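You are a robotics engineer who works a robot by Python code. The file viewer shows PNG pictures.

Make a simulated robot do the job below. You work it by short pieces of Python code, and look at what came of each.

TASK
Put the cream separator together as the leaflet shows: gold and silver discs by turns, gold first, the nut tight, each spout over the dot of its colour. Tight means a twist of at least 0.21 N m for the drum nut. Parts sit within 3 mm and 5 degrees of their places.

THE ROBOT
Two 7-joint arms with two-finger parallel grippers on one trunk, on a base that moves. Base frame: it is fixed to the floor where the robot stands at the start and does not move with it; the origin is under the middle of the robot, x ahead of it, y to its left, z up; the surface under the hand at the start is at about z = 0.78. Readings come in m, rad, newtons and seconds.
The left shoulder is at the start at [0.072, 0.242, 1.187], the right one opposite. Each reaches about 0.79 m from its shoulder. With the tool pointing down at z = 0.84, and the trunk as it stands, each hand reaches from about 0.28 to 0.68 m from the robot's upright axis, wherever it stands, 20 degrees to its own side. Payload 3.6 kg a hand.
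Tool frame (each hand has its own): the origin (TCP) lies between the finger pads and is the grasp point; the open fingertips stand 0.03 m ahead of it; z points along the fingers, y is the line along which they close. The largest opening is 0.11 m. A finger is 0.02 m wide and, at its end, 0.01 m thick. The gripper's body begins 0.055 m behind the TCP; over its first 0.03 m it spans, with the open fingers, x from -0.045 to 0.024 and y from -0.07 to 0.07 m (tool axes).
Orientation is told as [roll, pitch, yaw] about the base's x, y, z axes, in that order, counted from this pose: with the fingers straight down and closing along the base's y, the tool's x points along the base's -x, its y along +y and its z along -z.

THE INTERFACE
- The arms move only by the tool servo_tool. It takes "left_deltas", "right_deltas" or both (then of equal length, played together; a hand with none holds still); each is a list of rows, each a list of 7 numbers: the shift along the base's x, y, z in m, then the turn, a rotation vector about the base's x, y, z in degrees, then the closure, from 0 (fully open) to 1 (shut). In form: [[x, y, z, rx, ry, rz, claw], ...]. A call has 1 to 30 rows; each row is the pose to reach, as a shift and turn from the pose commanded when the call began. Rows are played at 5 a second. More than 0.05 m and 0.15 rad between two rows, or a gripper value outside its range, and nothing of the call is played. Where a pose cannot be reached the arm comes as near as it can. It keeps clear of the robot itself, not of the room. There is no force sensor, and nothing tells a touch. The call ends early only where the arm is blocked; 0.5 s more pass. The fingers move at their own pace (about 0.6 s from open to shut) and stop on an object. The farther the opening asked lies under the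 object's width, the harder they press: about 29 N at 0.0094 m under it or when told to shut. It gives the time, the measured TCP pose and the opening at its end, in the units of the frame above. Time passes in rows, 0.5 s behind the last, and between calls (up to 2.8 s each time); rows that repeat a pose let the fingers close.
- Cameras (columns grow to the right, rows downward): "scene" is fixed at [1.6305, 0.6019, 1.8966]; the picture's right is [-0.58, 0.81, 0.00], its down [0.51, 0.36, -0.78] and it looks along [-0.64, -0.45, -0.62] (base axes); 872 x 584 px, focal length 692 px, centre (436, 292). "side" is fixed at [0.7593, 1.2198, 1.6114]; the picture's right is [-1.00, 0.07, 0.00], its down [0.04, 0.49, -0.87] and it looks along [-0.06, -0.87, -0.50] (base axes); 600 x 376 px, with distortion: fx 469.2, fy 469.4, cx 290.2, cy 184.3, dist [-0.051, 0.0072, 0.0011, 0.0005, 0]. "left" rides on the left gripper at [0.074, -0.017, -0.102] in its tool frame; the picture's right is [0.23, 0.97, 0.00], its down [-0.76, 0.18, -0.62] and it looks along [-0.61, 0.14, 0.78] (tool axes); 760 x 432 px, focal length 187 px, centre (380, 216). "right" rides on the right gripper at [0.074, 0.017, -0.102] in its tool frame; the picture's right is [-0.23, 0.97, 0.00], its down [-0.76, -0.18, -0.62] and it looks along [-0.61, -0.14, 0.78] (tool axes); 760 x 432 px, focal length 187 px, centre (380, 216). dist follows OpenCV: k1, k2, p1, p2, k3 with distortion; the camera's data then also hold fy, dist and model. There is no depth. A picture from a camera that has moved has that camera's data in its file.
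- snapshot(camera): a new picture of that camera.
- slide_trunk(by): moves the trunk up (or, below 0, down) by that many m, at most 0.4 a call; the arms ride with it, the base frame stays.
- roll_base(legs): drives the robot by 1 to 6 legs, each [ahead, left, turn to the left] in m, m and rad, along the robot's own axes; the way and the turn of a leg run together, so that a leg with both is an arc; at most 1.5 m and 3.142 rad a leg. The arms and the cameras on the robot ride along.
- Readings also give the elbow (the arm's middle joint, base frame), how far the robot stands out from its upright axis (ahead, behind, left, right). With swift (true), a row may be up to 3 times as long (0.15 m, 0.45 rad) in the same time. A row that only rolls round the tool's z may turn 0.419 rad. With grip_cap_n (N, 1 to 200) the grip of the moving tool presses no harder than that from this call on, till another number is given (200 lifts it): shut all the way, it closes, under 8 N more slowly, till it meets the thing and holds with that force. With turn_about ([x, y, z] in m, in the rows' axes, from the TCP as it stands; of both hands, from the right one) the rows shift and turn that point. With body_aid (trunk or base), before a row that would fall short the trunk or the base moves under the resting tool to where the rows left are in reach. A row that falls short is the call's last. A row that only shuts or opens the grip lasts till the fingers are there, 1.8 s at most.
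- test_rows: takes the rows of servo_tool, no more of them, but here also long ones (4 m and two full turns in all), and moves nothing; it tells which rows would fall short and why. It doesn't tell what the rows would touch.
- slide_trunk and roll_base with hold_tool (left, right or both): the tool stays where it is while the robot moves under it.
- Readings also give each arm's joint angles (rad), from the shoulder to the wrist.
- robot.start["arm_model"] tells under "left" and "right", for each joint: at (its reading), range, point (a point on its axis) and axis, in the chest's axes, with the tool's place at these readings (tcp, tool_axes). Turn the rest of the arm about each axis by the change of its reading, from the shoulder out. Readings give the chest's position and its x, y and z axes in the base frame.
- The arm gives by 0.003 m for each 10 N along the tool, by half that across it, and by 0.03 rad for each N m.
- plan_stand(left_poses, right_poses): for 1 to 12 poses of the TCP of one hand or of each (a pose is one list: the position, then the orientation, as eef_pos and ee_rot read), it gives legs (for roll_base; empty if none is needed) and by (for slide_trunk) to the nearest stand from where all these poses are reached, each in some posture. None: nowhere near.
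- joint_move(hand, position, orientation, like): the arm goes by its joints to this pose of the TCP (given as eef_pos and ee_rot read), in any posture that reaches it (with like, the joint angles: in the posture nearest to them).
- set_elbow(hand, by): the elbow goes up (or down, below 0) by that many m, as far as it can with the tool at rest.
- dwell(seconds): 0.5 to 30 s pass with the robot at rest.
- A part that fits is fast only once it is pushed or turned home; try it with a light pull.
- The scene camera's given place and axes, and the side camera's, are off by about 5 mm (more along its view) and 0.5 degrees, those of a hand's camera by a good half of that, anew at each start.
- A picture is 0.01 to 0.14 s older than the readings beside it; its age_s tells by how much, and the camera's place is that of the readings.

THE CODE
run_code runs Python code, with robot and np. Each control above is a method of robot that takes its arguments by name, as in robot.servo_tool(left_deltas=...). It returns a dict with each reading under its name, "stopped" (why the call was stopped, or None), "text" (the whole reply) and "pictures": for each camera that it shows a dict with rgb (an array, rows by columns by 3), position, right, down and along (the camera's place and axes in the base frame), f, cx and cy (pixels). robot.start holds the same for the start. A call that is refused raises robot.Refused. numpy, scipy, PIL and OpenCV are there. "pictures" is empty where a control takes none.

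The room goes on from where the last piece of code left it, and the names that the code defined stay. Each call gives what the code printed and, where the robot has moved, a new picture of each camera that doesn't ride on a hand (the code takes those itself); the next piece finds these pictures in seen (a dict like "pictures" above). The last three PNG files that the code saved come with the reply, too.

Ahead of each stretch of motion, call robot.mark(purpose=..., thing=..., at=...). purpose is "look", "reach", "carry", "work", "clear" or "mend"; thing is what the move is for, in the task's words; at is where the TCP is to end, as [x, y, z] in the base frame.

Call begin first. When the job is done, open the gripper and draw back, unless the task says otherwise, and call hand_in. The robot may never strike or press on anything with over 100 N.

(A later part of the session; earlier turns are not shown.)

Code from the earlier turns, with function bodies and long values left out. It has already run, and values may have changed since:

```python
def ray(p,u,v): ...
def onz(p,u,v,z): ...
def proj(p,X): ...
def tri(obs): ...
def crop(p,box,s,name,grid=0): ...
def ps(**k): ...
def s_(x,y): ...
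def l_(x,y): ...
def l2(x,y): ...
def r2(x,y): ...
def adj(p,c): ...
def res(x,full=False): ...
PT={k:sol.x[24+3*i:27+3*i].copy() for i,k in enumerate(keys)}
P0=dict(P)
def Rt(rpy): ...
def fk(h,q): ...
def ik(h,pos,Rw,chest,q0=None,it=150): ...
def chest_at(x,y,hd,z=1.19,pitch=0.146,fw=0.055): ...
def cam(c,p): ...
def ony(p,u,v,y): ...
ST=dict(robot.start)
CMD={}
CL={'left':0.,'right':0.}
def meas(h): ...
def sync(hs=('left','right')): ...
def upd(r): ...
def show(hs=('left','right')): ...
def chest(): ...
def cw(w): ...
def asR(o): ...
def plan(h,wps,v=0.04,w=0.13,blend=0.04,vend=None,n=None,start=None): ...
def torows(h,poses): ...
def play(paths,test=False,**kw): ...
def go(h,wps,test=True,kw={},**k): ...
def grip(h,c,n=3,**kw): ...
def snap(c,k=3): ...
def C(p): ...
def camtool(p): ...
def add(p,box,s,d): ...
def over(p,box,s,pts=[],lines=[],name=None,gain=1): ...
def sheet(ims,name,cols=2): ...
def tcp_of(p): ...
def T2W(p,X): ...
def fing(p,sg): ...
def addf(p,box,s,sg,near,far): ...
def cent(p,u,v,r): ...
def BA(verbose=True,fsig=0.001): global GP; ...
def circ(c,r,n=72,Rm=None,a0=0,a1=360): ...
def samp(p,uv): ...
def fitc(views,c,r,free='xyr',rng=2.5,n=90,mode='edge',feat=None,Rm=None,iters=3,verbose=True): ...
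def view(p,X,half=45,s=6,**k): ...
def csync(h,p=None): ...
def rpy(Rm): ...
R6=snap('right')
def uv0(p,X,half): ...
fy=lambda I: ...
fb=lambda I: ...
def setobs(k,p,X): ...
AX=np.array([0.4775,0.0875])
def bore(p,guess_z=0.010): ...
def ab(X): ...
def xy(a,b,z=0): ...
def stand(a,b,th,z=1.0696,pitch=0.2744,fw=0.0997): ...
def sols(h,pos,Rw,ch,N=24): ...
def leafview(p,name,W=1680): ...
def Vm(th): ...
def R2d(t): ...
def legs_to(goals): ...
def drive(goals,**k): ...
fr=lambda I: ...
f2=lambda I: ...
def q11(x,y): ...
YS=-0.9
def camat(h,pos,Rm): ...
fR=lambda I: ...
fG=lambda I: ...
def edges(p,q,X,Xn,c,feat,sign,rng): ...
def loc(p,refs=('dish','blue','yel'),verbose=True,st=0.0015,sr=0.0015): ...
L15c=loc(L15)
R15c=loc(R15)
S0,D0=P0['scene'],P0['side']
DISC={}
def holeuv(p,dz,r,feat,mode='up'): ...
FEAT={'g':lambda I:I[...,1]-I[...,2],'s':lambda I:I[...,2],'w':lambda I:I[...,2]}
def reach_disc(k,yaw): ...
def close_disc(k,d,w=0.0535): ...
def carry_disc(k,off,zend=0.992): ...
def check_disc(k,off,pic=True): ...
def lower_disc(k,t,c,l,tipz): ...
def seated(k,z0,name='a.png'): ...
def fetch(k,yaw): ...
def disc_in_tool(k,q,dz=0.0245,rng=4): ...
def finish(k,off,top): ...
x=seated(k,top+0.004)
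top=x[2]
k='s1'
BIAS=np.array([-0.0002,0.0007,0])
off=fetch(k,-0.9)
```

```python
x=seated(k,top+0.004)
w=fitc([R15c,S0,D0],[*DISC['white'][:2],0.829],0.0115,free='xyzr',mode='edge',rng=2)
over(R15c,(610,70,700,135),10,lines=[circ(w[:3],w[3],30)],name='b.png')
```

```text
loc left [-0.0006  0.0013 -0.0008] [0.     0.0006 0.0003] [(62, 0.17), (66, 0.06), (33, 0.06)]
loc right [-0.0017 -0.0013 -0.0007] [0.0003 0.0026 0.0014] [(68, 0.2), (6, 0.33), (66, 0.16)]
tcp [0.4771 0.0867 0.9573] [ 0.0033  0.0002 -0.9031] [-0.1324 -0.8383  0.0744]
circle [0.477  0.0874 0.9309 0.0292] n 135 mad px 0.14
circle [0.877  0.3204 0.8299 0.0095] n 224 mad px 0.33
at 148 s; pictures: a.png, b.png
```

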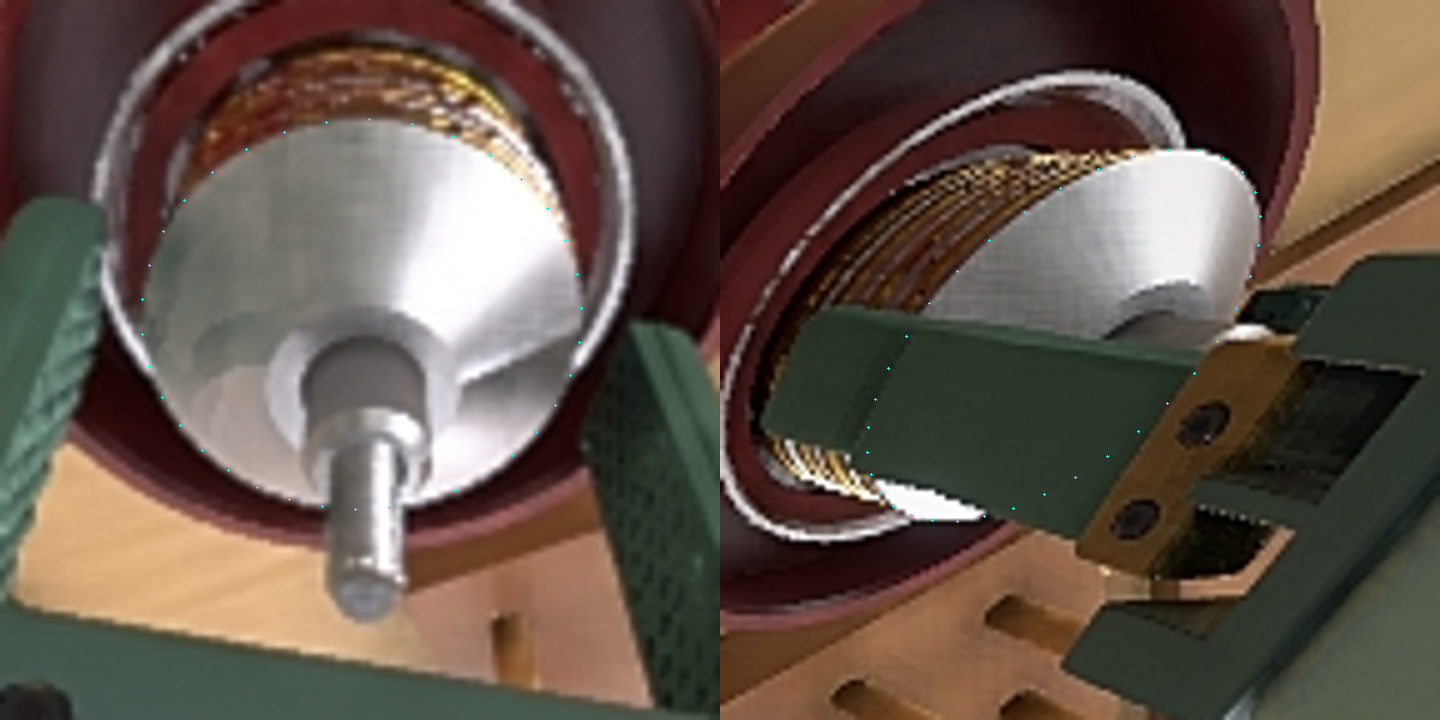

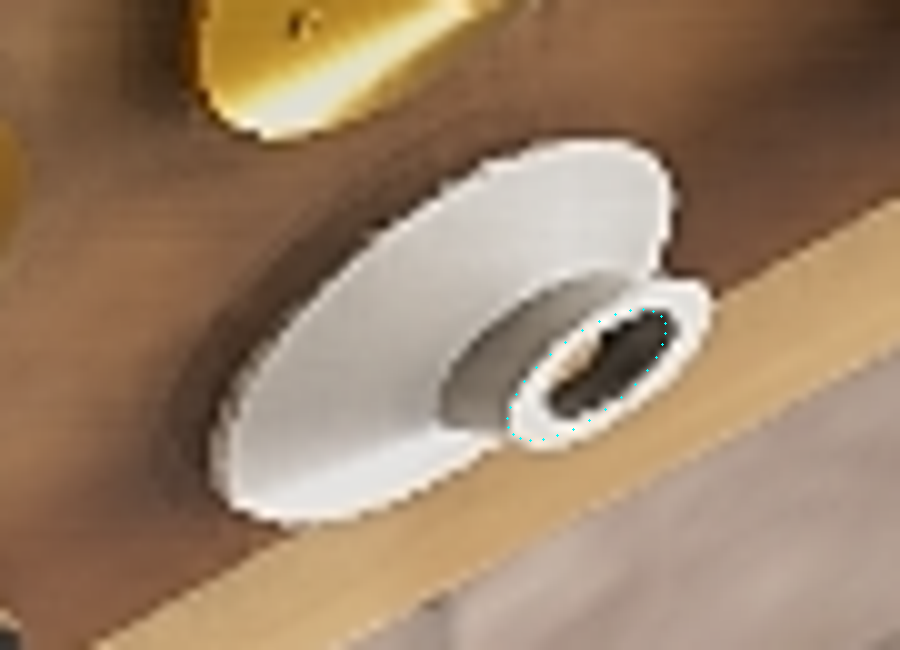

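```python
top=x[2]; k='white'
G=np.r_[DISC[k][:2]+[0.0007,-0.001],0.851]
robot.mark(purpose='reach',thing='white top disc',at=G.tolist())
p=CMD['left'][0]
go('left',[([*p[:2],1.03],YS),([0.65,0.24,1.02],-1.0,cw(0.06)),([*G[:2],0.95],-1.3,cw(0.048)),(G,-1.3,cw(0.042))],blend=0.04,v=0.045)
q=snap('left'); x,off,d=disc_in_tool(k,q,dz=0.0455); print(off,d)
view(q,x[:3]+[0,0,.01],70,7,lines=[circ(x[:3],x[3]),circ(x[:3]+[0,0,.024],.012,30)],name='a.png')
```

```text
circle [0.8784 0.3202 0.8065 0.0293] n 77 mad px 0.14
[-0.0007 -0.0018  0.0455] [-0.0015 -0.001  -0.0455]
at 152 s; pictures: scene, side, a.png
```

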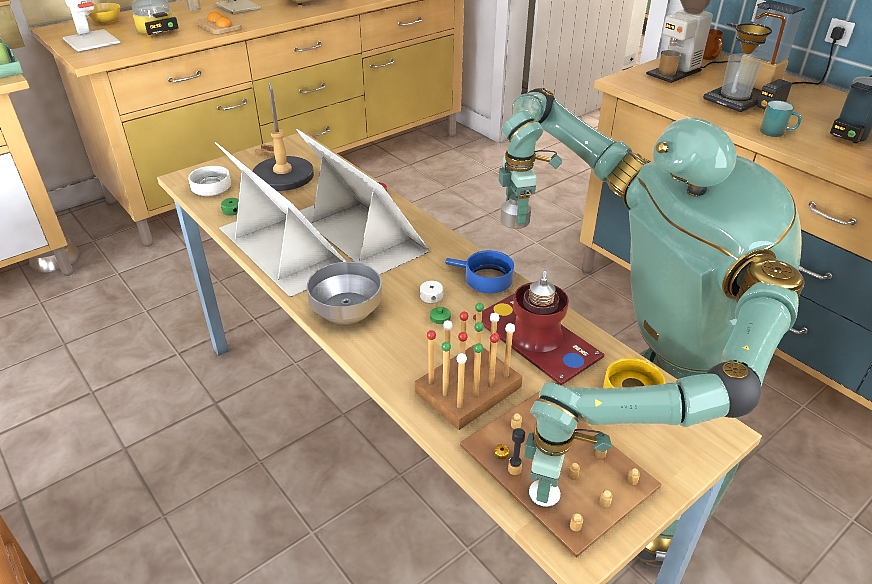

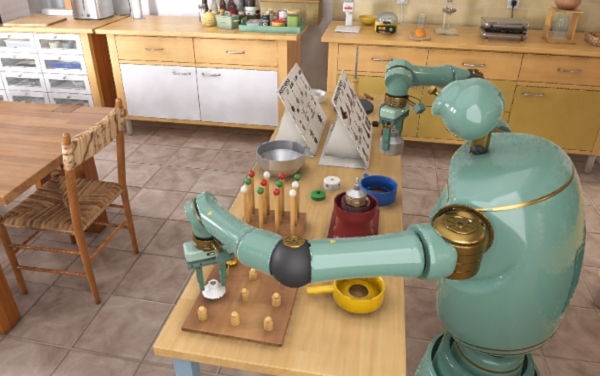

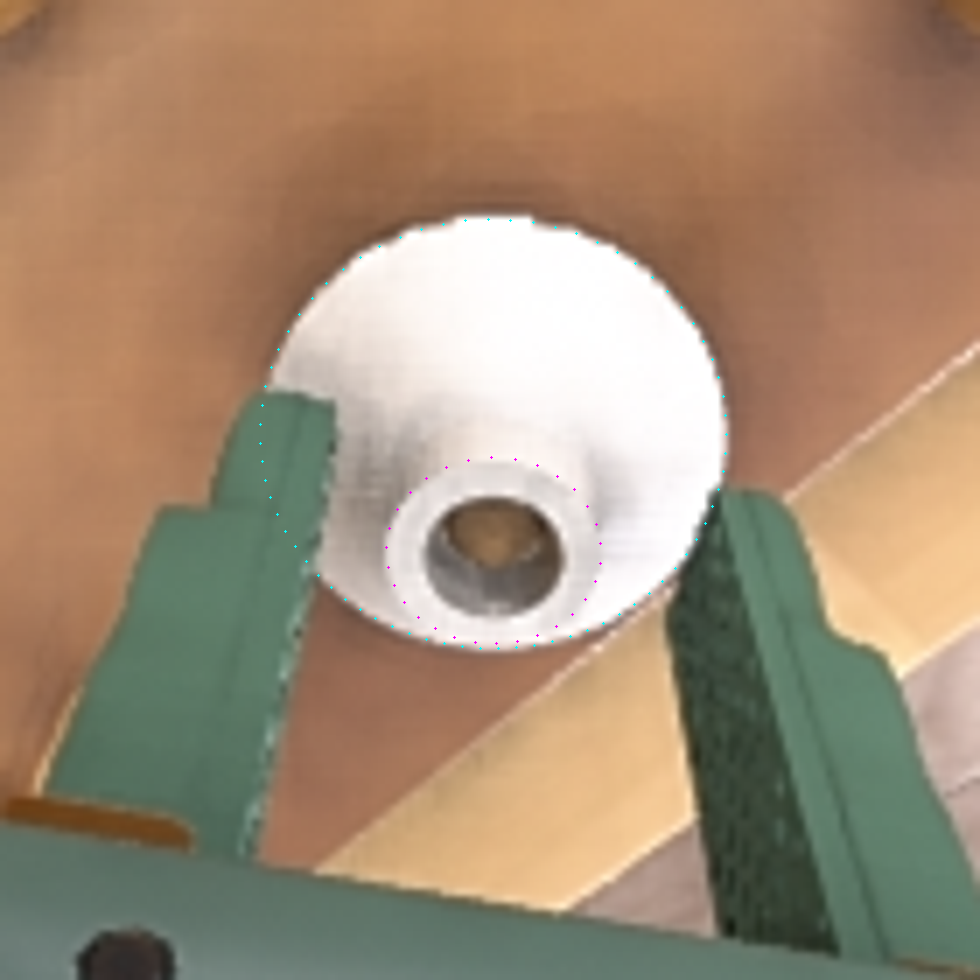

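```python
p=CMD['left'][0]+np.r_[d[:2],0]; Rm=CMD['left'][1]
play({'left':[(p,Rm,cw(0.03)),(p,Rm,cw(0.019)),(p,Rm,cw(0.019))]})
q=snap('left'); x,off,d=disc_in_tool(k,q,dz=0.0455); print('held',off,ST['left_width'])
assert 0.021<ST['left_width']<0.026 and np.abs(off[:2]).max()<0.003
T=np.r_[AX,0]-(Rt([0,0,YS])@off)*[1,1,0]+BIAS
robot.mark(purpose='carry',thing='white top disc',at=[*T[:2],0.9805])
go('left',[([*p[:2],0.97],),([0.65,0.23,1.05],YS),([*T[:2],1.06],YS),([*T[:2],1.013],YS)],blend=0.025,v=0.04); show(['left'])
```

```text
circle [0.8785 0.3218 0.8051 0.0293] n 67 mad px 0.13
held [-0.0005  0.0005  0.0459] 0.0225
left [0.4762, 0.0871, 1.0124] [0.002, 0.0, -0.904] w 0.0225 err mm [-0.4 -1.2 -0.6] q [2.447, -0.002, -1.792, 1.55, 2.693, -1.677, 1.635]
at 157 s; pictures: scene, side
```

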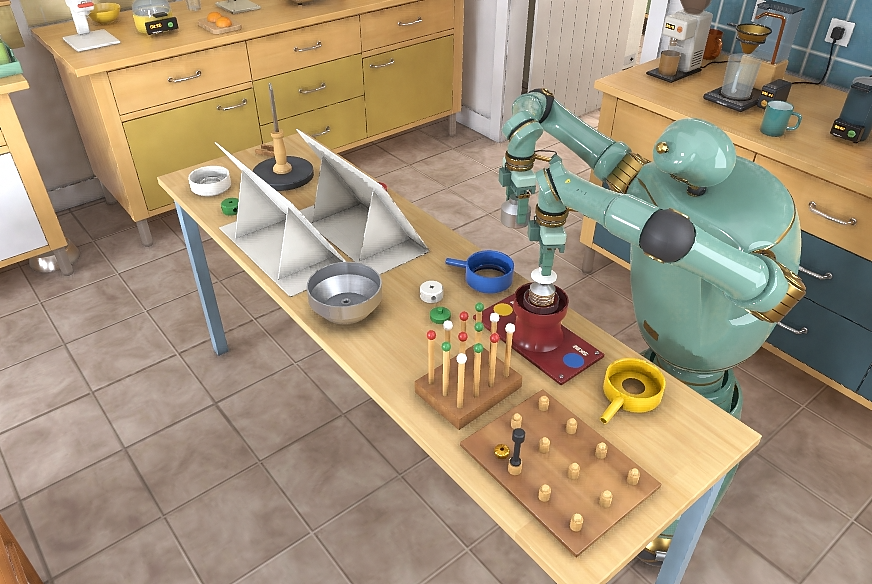

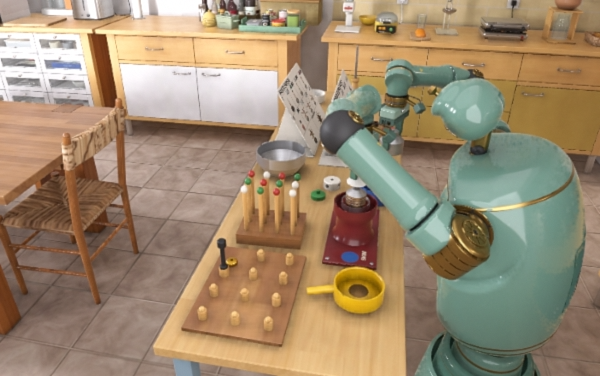

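```python
l,t,c,x=check_disc(k,off)
```

```text
loc left [-0.0015  0.0006 -0.0006] [-0.0002  0.0005  0.0018] [(62, 0.12), (66, 0.06), (51, 0.06)]
loc right [-0.0017 -0.0014 -0.0007] [0.0004 0.0025 0.0014] [(68, 0.2), (6, 0.34), (66, 0.19)]
tcp [0.4764 0.0871 1.0132] [ 0.0019 -0.0001 -0.9008] [-0.1816 -1.1983  0.2495]
predicted [0.4772 0.0871 0.9673]
circle [0.4775 0.0867 0.9668 0.0294] n 125 mad px 0.22
at 157 s; pictures: a.png
```

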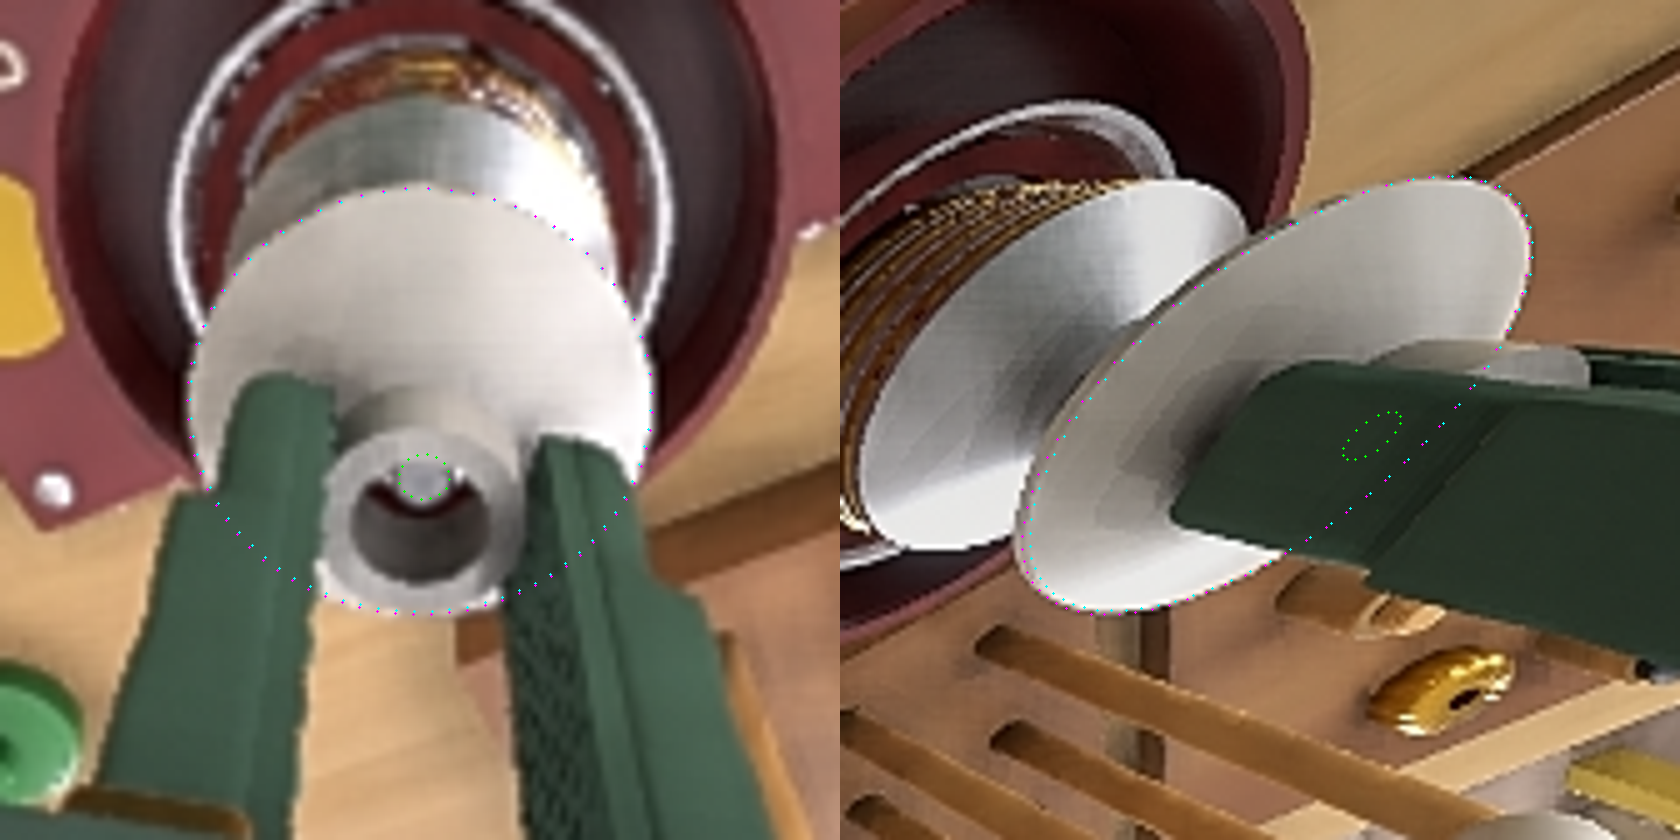

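```python
u0=holeuv(l,-0.0459,0.0293,FEAT['w'],'down')
p=CMD['left'][0]+np.r_[AX-x[:2],0]; p2=p.copy(); p2[2]+=top+0.0043-x[2]
go('left',[(p+[0,0,-0.005],),(p2,)],v=0.012,blend=0.004)
q=snap('left',1); u1=holeuv(q,-0.0459,0.0293,FEAT['w'],'down'); print(u0,u1,'err',(meas('left')[0]-CMD['left'][0])*1e3,ST['left_width'])
assert np.linalg.norm(u1-u0)<1.3
robot.mark(purpose='clear',thing='white top disc',at=[0.64,0.27,1.03]); grip('left',cw(0.04),n=1)
```

```text
[381.0091 176.6825] [380.8686 176.592 ] err [ 0.3706 -0.56   -0.8111] 0.0224
at 159 s; pictures: scene, side
```

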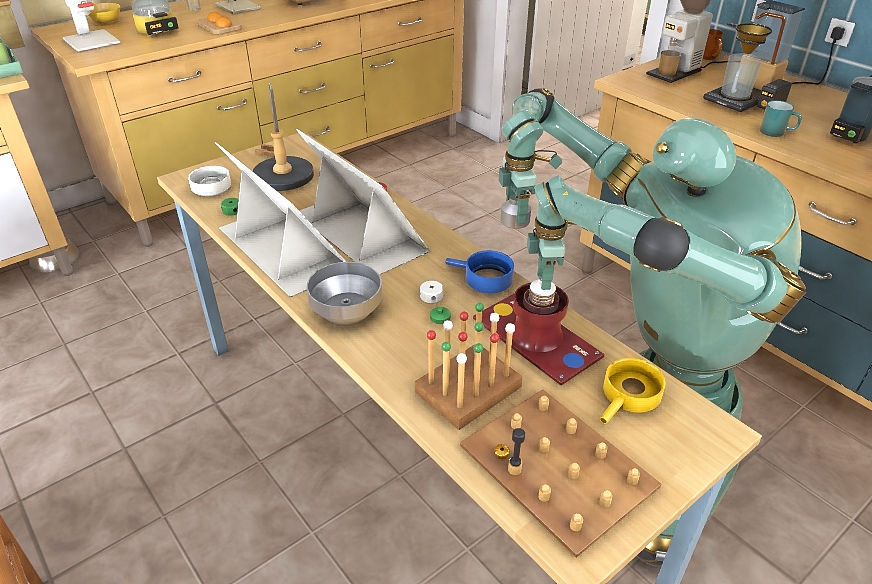

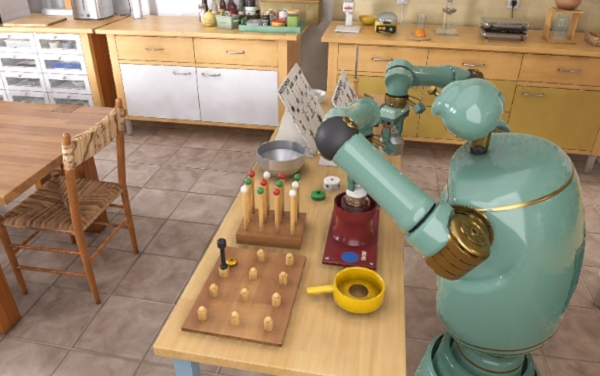

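```python
x=seated(k,top+0.004)
q=snap('right'); t,Rm=tcp_of(q)
hn=fitc([q],t+[0,0,0.0165],0.018,free='xyz',mode='edge',rng=3); print(Rm.T@(hn[:3]-t))
hh=fitc([q],hn[:3],0.0043,free='xyr',mode='up',feat=lambda I:I[...,2],rng=2,n=40); print(Rm.T@(hh[:3]-t))
hs=fitc([(q,60,220)],t+[0,0,-0.0117],0.0368,free='xy',mode='edge',rng=3); print(Rm.T@(hs[:3]-t))
view(q,t,75,6,lines=[circ(hn[:3],hn[3]),circ(hh[:3],hh[3],20),circ(hs[:3],hs[3]),circ(hs[:3]-[0,0,.0393],hs[3])],name='b.png')
for pos,yw in [([0.64,0.27,1.03],-1.2),([0.63,0.25,1.03],-1.4),([0.62,0.27,1.03],-1.3)]:
    print(proj(camat('left',pos,Rt([0,0,yw])),[[*AX,.9],[*AX,.98],[*AX,1.01]]).round().tolist())
```

```text
loc left [-0.0012  0.0005 -0.0005] [ 0.0006  0.0009 -0.0006] [(61, 0.08), (66, 0.05), (43, 0.05)]
loc right [-0.0017 -0.0012 -0.0008] [0.0003 0.0026 0.0013] [(66, 0.17), (6, 0.31), (66, 0.18)]
tcp [0.4765 0.0888 0.9816] [ 0.0027 -0.0005 -0.9011] [-0.1197 -0.2717  0.2753]
circle [0.4772 0.0879 0.9348 0.0292] n 131 mad px 0.23
circle [ 0.3404 -0.0692  1.0511  0.018 ] n 82 mad px 0.12
[-0.0001 -0.0001 -0.0172]
circle [ 0.3403 -0.0691  1.0511  0.0045] n 40 mad px 0.06
[-0.     -0.0001 -0.0172]
circle [ 0.3407 -0.0694  1.0222  0.0368] n 87 mad px 0.13
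[-0.0005 -0.0001  0.0117]
[[213.0, 188.0], [162.0, 226.0], [133.0, 247.0]]
[[246.0, 206.0], [209.0, 246.0], [189.0, 267.0]]
[[241.0, 207.0], [202.0, 246.0], [182.0, 268.0]]
at 159 s; pictures: a.png, b.png
```

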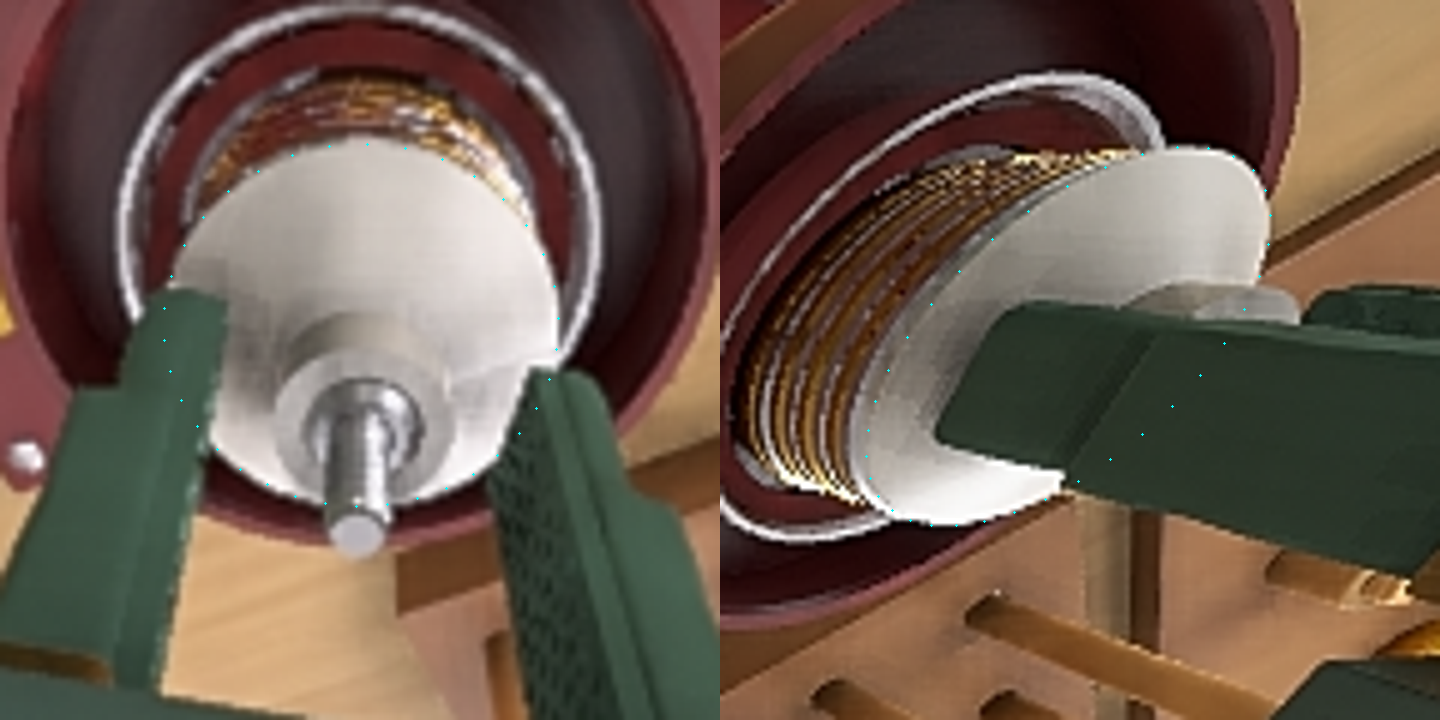

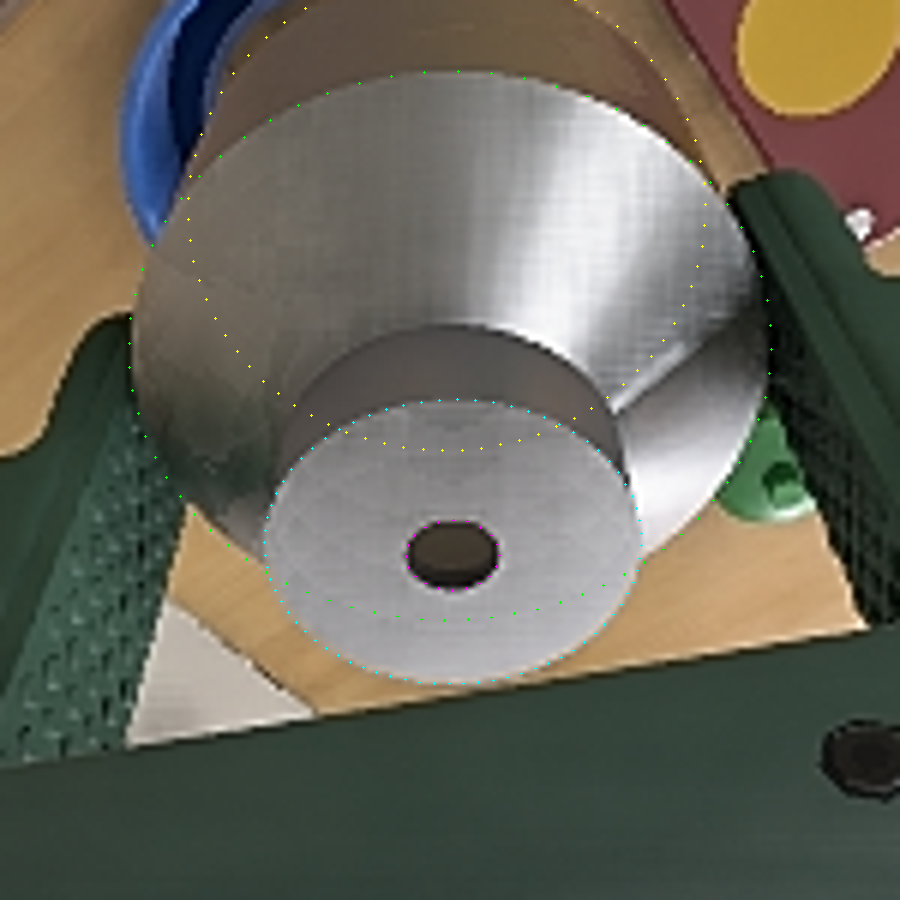

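```python
rq=loc(q); t,Rm=tcp_of(rq); print(t,rpy(Rm),CMD['right'][0]); CMD['right']=(t,Rm)
p=CMD['left'][0]
pl=plan('left',[([*p[:2],1.03],YS),([0.655,0.265,1.03],-1.15,cw(0.05))],blend=0.03,v=0.045)
YR=-0.8
pr=plan('right',[([0.42,0.02,1.06],YR),([*AX,1.06],YR),([*AX,0.975],YR)],blend=0.018,v=0.03)
pr=[(CMD['right'][0],CMD['right'][1],CL['right'])]*3+pr
robot.mark(purpose='carry',thing='drum hood',at=[*AX,0.9495])
assert play({'right':pr,'left':pl},test=True); play({'right':pr,'left':pl}); show()
```

```text
loc right [-0.0016 -0.0012 -0.0008] [0.0003 0.0026 0.0013] [(66, 0.13), (6, 0.35), (66, 0.1)]
[ 0.339  -0.07    1.0331] [ 0.001   0.     -0.7158] [ 0.34  -0.07   1.035]
test: every row is in reach
left [0.6557, 0.2663, 1.0299] [0.003, -0.003, -1.155] w 0.0498 err mm [ 0.7  1.3 -0.1] q [2.426, 0.709, -1.806, 1.852, 2.662, -1.953, 1.182]
right [0.4762, 0.0879, 0.9777] [-0.001, 0.004, -0.803] w 0.0714 err mm [-1.3  0.4  2.7] q [2.204, 0.454, -1.628, 1.958, -1.831, 1.874, -2.046]
at 162 s; pictures: scene, side
```

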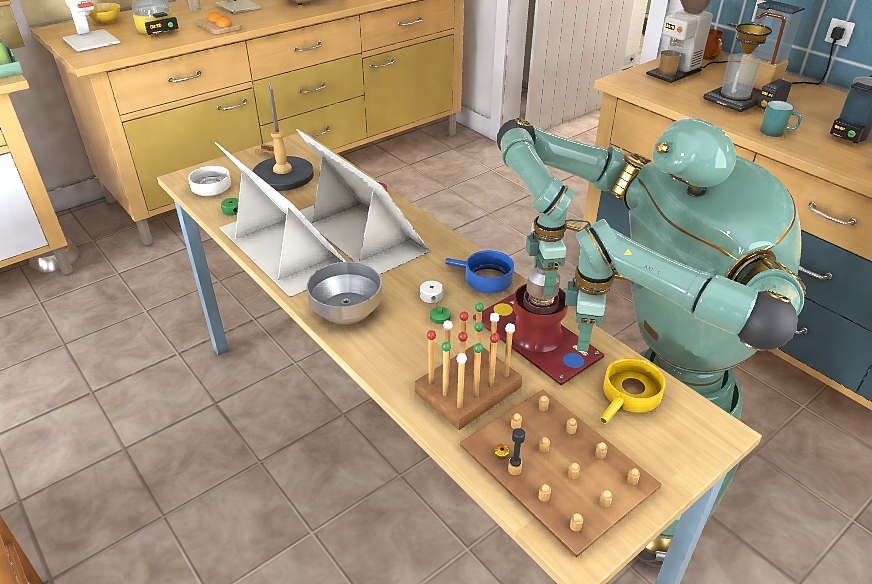

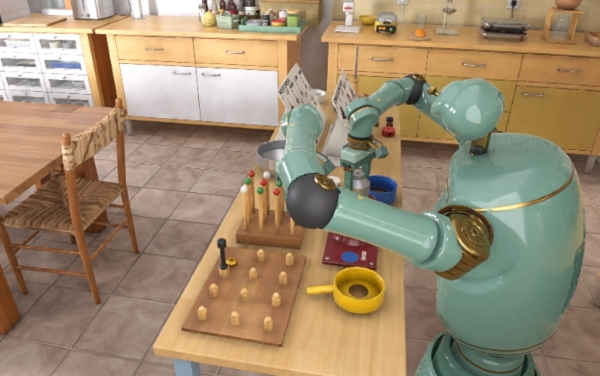

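```python
l=loc(snap('left'));r_=loc(snap('right')); t,Rm=tcp_of(r_); print(t,rpy(Rm),(t-CMD['right'][0])*1e3)
c=t+Rm@[0,-0.0001,-0.0172]; cb=t+Rm@[-0.0003,-0.0001,0.0503]; print(c,cb)
hn=fitc([r_,l],c,0.018,free='xyz',mode='edge',rng=2)
ln=[circ(c,.018,36),circ(cb,.0368),circ(t+Rm@[-0.0003,0,0.0117],.0368),circ(np.r_[AX,.9045],.0408)]
sheet([view(r_,t-[0,0,.03],90,5,lines=ln),view(l,t-[0,0,.03],64,7,lines=ln)],'a.png')
```

```text
loc left [-0.0002  0.002  -0.0002] [ 0.0016  0.0005 -0.0005] [(48, 0.07), (66, 0.06), (1, 0.58)]
loc right [-0.      0.0011  0.0009] [0.001  0.002  0.0006] [(45, 0.09), (66, 0.06), (15, 0.04)]
[0.477  0.088  0.9777] [-0.0029  0.0039 -0.8038] [-0.4657  0.5493  2.6862]
[0.477  0.088  0.9949] [0.4769 0.0878 0.9274]
circle [0.4774 0.0874 0.9942 0.018 ] n 138 mad px 0.25
at 162 s; pictures: a.png
```

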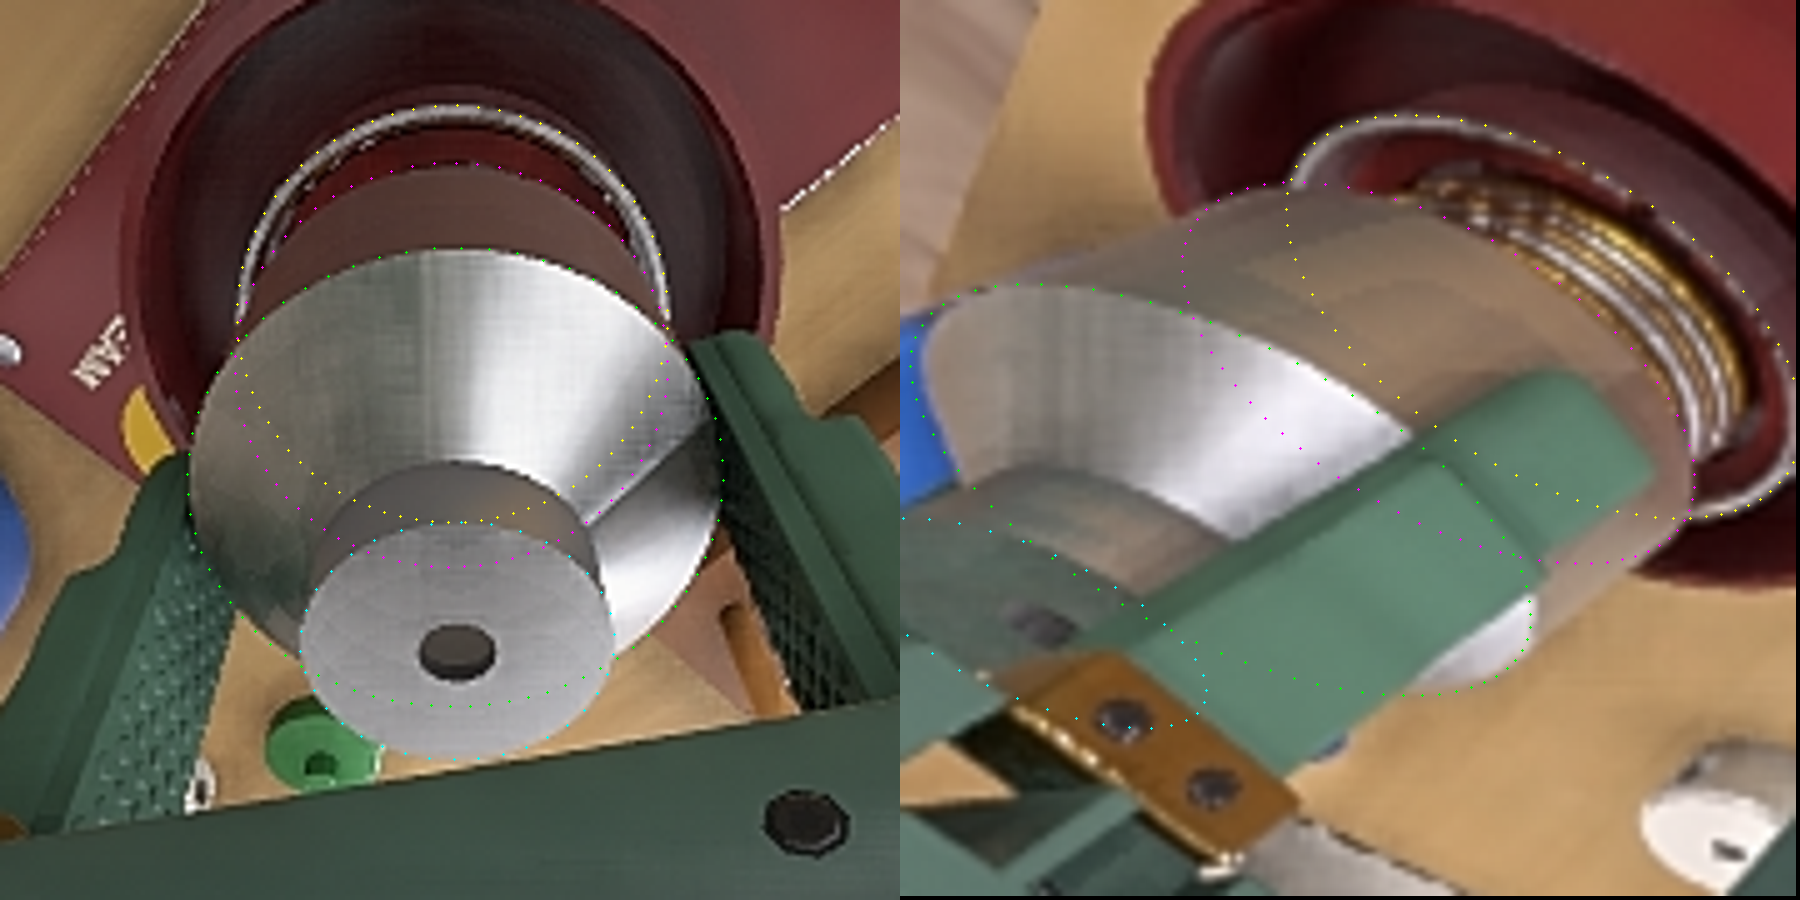

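```python
p=CMD['right'][0]+[0.0002,-0.0003,0]
go('right',[(p+[0,0,-0.005],),(p+[0,0,-0.016],)],v=0.007,blend=0.003); show(['right'])
q=snap('right',1); t,Rm=tcp_of(q); hn=fitc([q],t+[0,0,0.017],0.018,free='xyz',mode='edge',rng=3); o=Rm.T@(hn[:3]-t); print(o)
view(q,t,60,6,name='a.png')
if (meas('right')[0]-CMD['right'][0])[2]<0.0048 and abs(o[2]+0.0172)<0.001:
    go('right',[(p+[0,0,-0.031],)],v=0.006); show(['right'])
```

```text
right [0.4771, 0.0878, 0.9606] [0.001, 0.004, -0.803] w 0.0714 err mm [-0.6  0.6  1.6] q [2.171, 0.454, -1.644, 1.972, -1.855, 1.845, -2.021]
circle [0.4773 0.087  0.9776 0.018 ] n 81 mad px 0.11
[-0.0003 -0.0002 -0.017 ]
right [0.4761, 0.0876, 0.9502] [0.0, 0.002, -0.805] w 0.0714 err mm [-1.6  0.4  6.2] q [2.152, 0.454, -1.656, 1.981, -1.871, 1.826, -2.005]
at 165 s; pictures: scene, side, a.png
```

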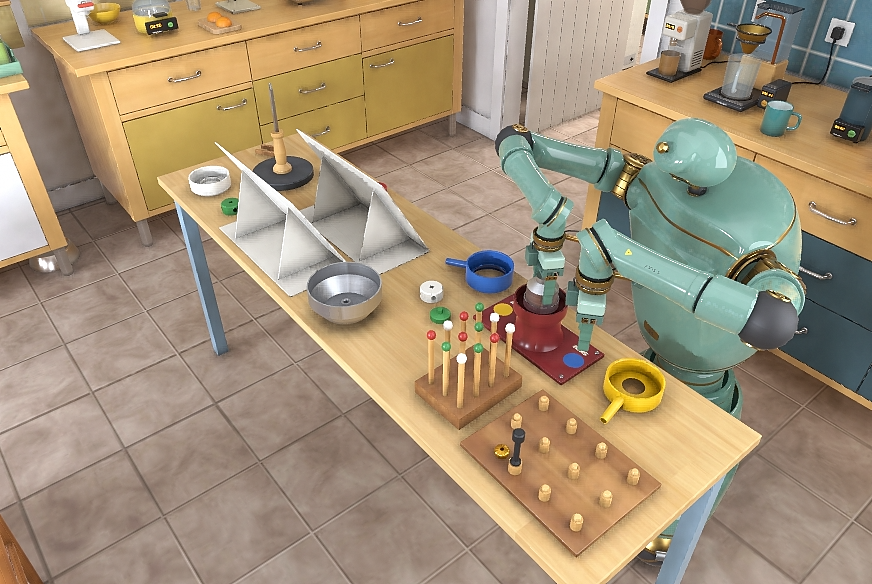

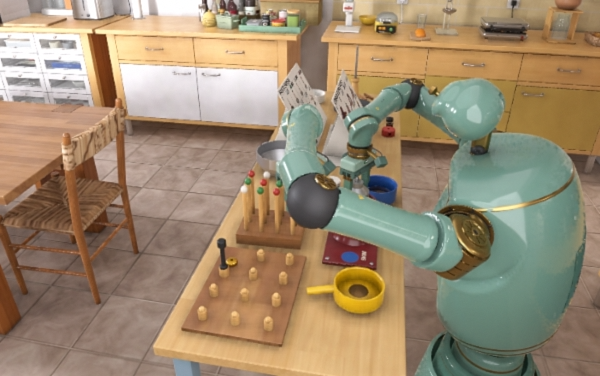

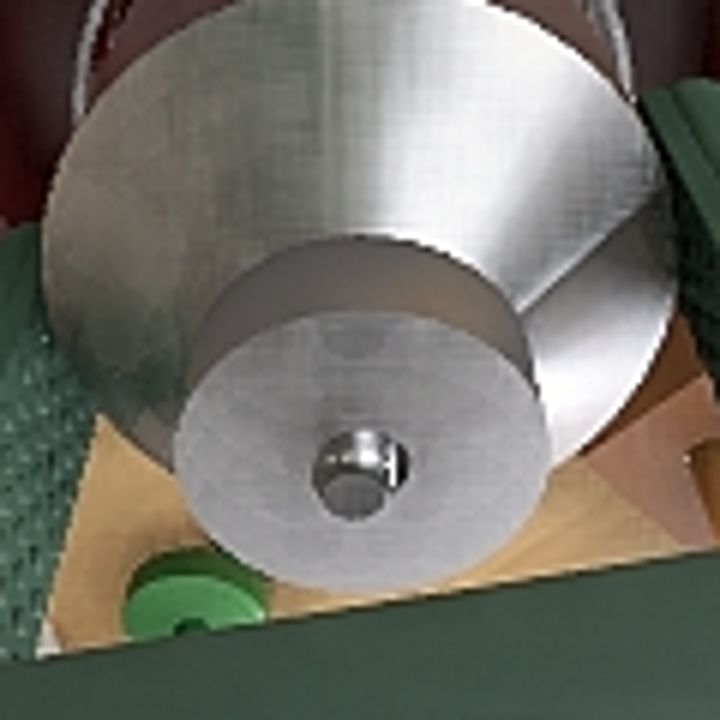

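```python
l=loc(snap('left'));r_=loc(snap('right')); t,Rm=tcp_of(r_); print(t,rpy(Rm),(t-CMD['right'][0])*1e3)
hn=fitc([r_,l],t+[0,0,0.0172],0.018,free='xyz',mode='edge',rng=2)
ln=[circ(hn[:3],.018,36),circ(hn[:3]-[0,0,.0289],.0368),circ(np.r_[AX,.9045],.0408),circ(PT['spindle top'],.003,16)]
sheet([view(r_,t-[0,0,.02],90,5,lines=ln),view(l,t-[0,0,.02],64,7,lines=ln)],'a.png')
sheet([view(p_,PT['nut'],20,14) for p_ in (l,R15c,R6,S0,D0,rq)],'b.png',cols=3)
```

```text
loc left [-0.0004  0.0009 -0.0018] [ 0.0023  0.001  -0.0012] [(42, 0.09), (66, 0.05), 0]
loc right [0.0005 0.0001 0.0012] [ 0.0004  0.0008 -0.0002] [(44, 0.07), (66, 0.06), (9, 0.07)]
[0.4776 0.0884 0.9509] [-0.002   0.0022 -0.8053] [-0.1499  1.191   6.9195]
circle [0.4776 0.0882 0.968  0.018 ] n 129 mad px 0.23
at 165 s; pictures: a.png, b.png
```

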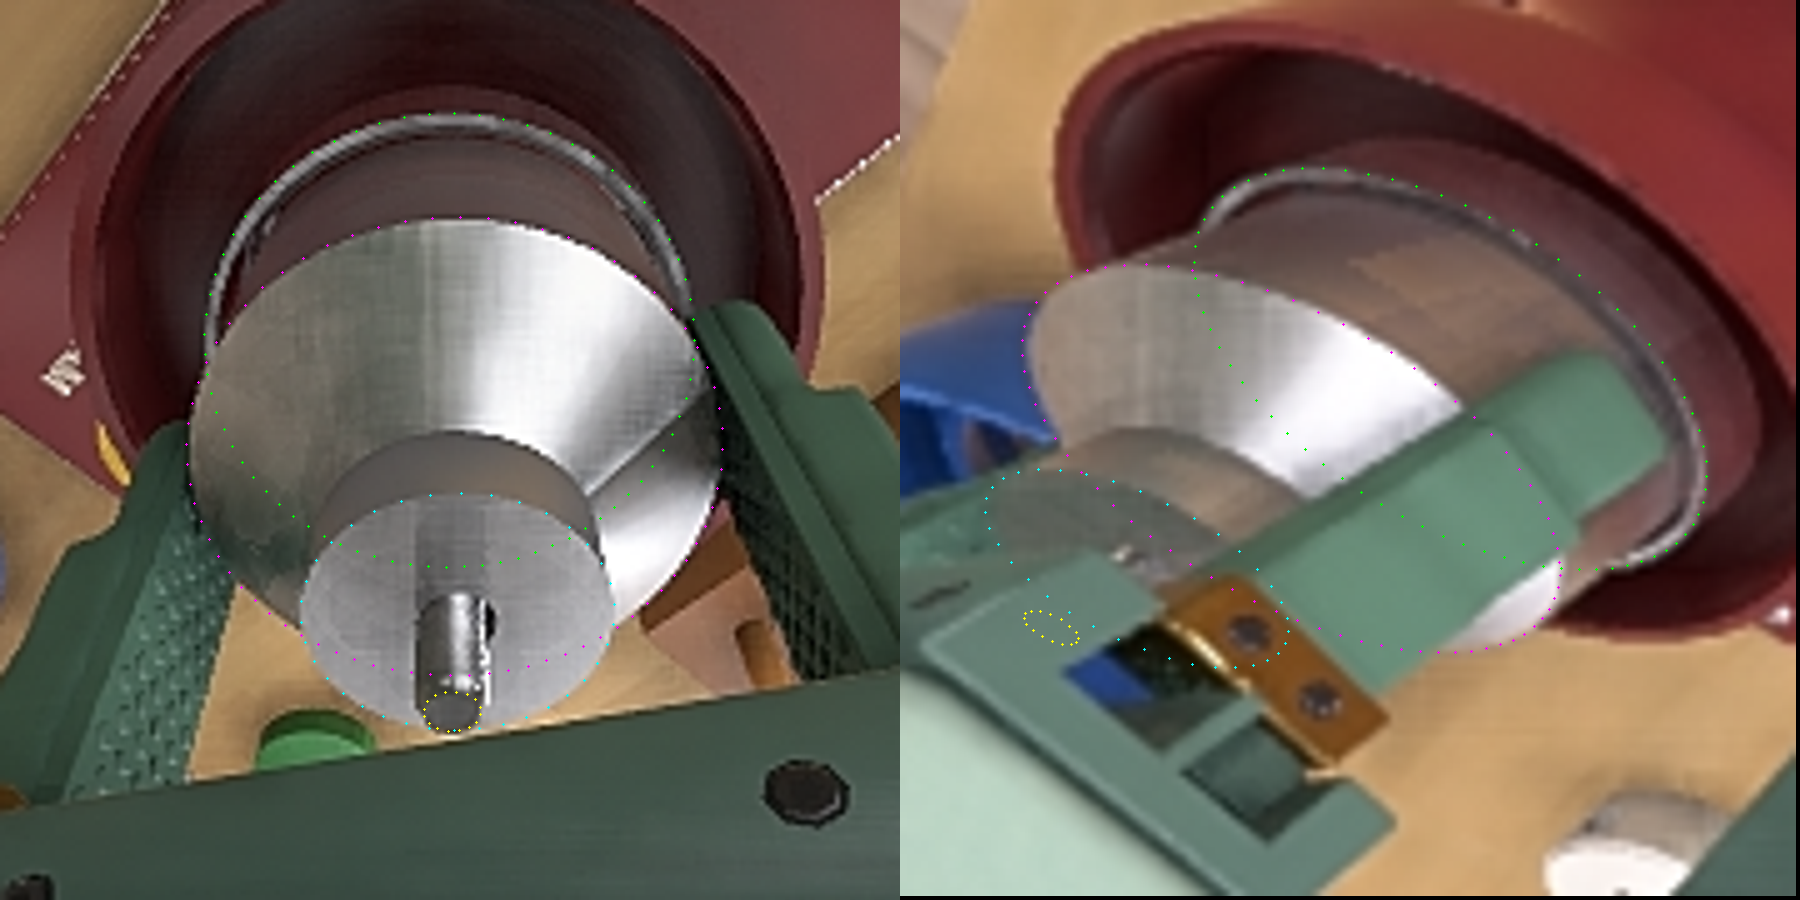

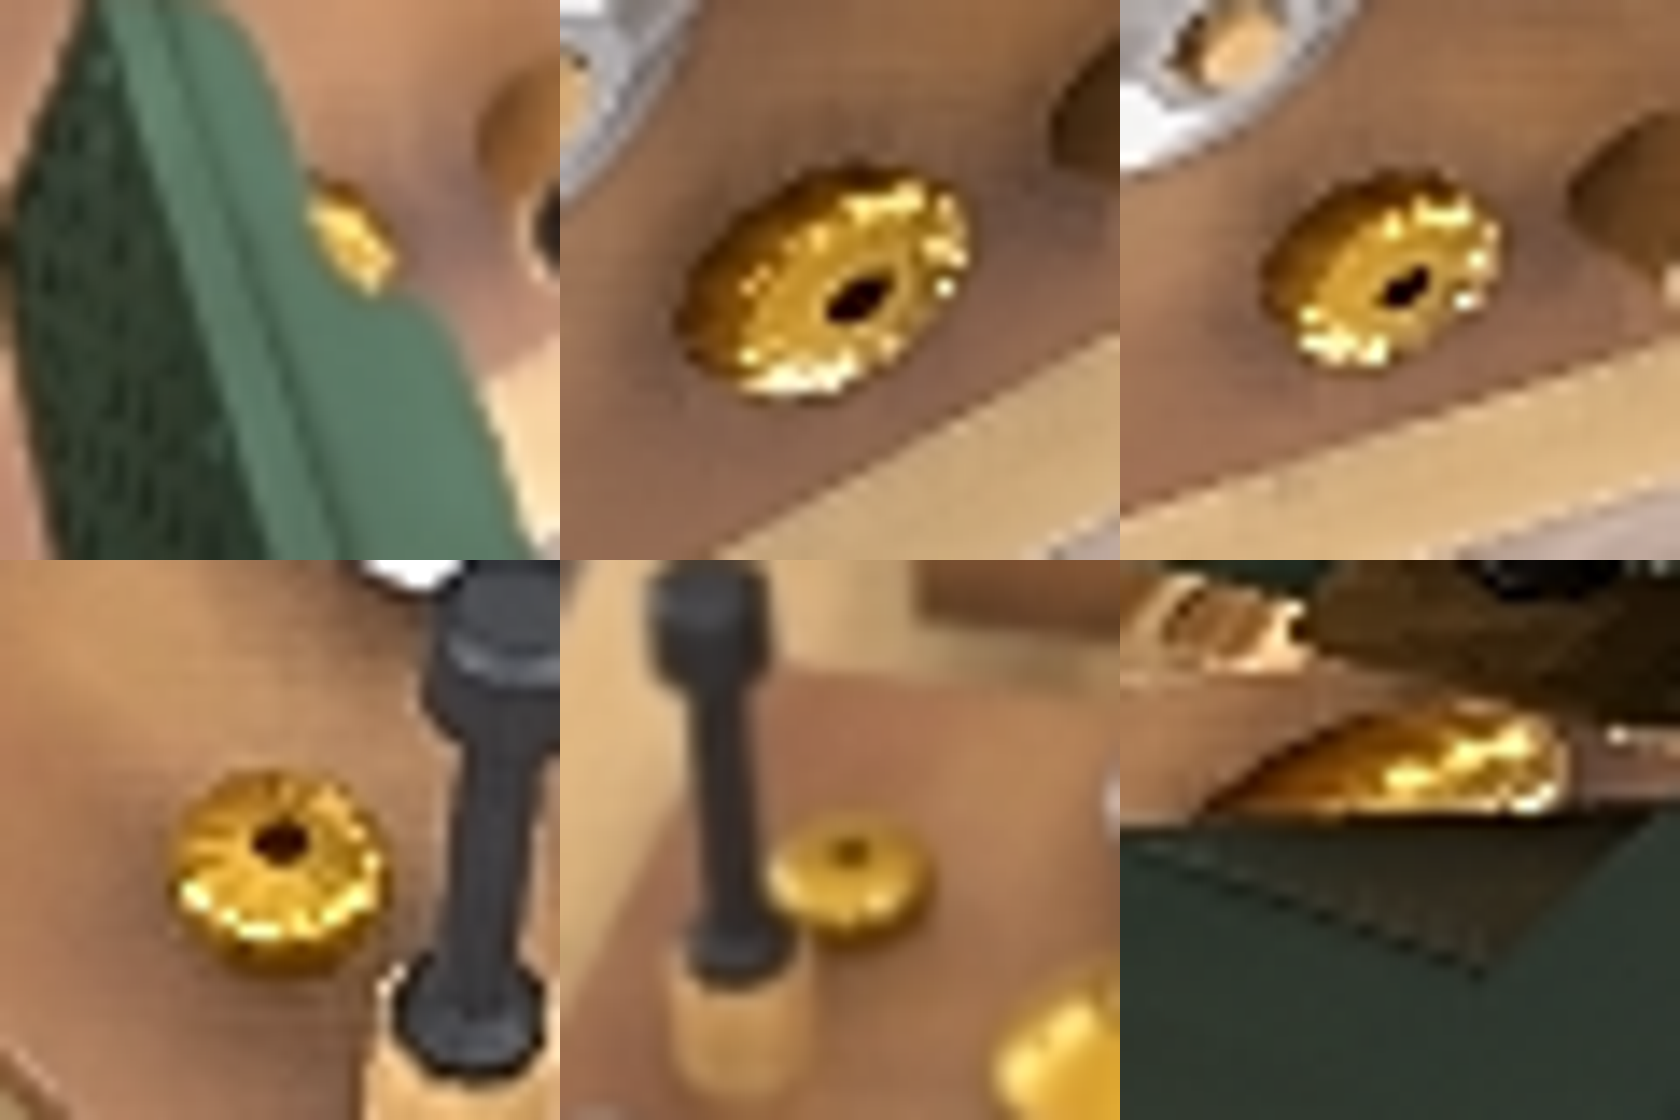

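```python
def P_(p,X,half,s,xy_): b=uv0(p,X,half); return (C(p),b[0]+xy_[0]/s,b[1]+xy_[1]/s)
R6c=loc(R6,refs=('blue','yel'))
print(tri([P_(R15c,PT['nut'],20,14,(859-560,298)),P_(R6,PT['nut'],20,14,(1405-1120,287)),P_(S0,PT['nut'],20,14,(280,843-560)),P_(D0,PT['nut'],20,14,(850-560,852-560)),(C(P0['left']),180+957/6,30+1197/6)]))
kn=fitc([R15c,S0,D0,L15c,l],[0.8545,0.2445,0.899],0.0105,free='xyzr',mode='edge',rng=2,n=30)
print(tri([(C(R15c),490+998/6,926/6),(C(S0),280+955/4,220+850/4),(C(D0),160+308/5,50+953/5)]))
print(tri([(C(R15c),490+685/6,829/6),(C(S0),485+243/8,415+374/8),(C(D0),195+230/8,225+(893-560)/8)]))
K=np.array([0.8545,0.2455,0.899])
ln=[circ(K,.012,24),circ(K-[0,0,.018],.012,24),circ([*K[:2],.812],.0105,24),circ([*K[:2],.788],.013,24),circ([0.8355,0.2045,0.798],.016,24)]
sheet([view(p_,K-[0,0,.055],55,6,lines=ln) for p_ in (R15c,S0,D0,L15c)],'a.png')
```

```text
loc right [-0.0001  0.0001  0.0003] [0.0001 0.0001 0.    ] [(66, 0.07), (47, 0.08)]
(array([0.8352, 0.2048, 0.804 ]), [array([-0.7, -0.5]), array([ 0. , -0.1]), array([0.1, 0.1]), array([-0. , -0.1]), array([-0.1,  0.4])])
circle [0.8545 0.2461 0.8997 0.0116] n 113 mad px 0.14
(array([0.8546, 0.2463, 0.9015]), [array([-1.1, -0.4]), array([0.5, 0.1]), array([-0.4, -0.5])])
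(array([0.8551, 0.2463, 0.8166]), [array([-0.5, -0.4]), array([0.3, 0. ]), array([-0.4, -0.4])])
at 165 s; pictures: a.png
```

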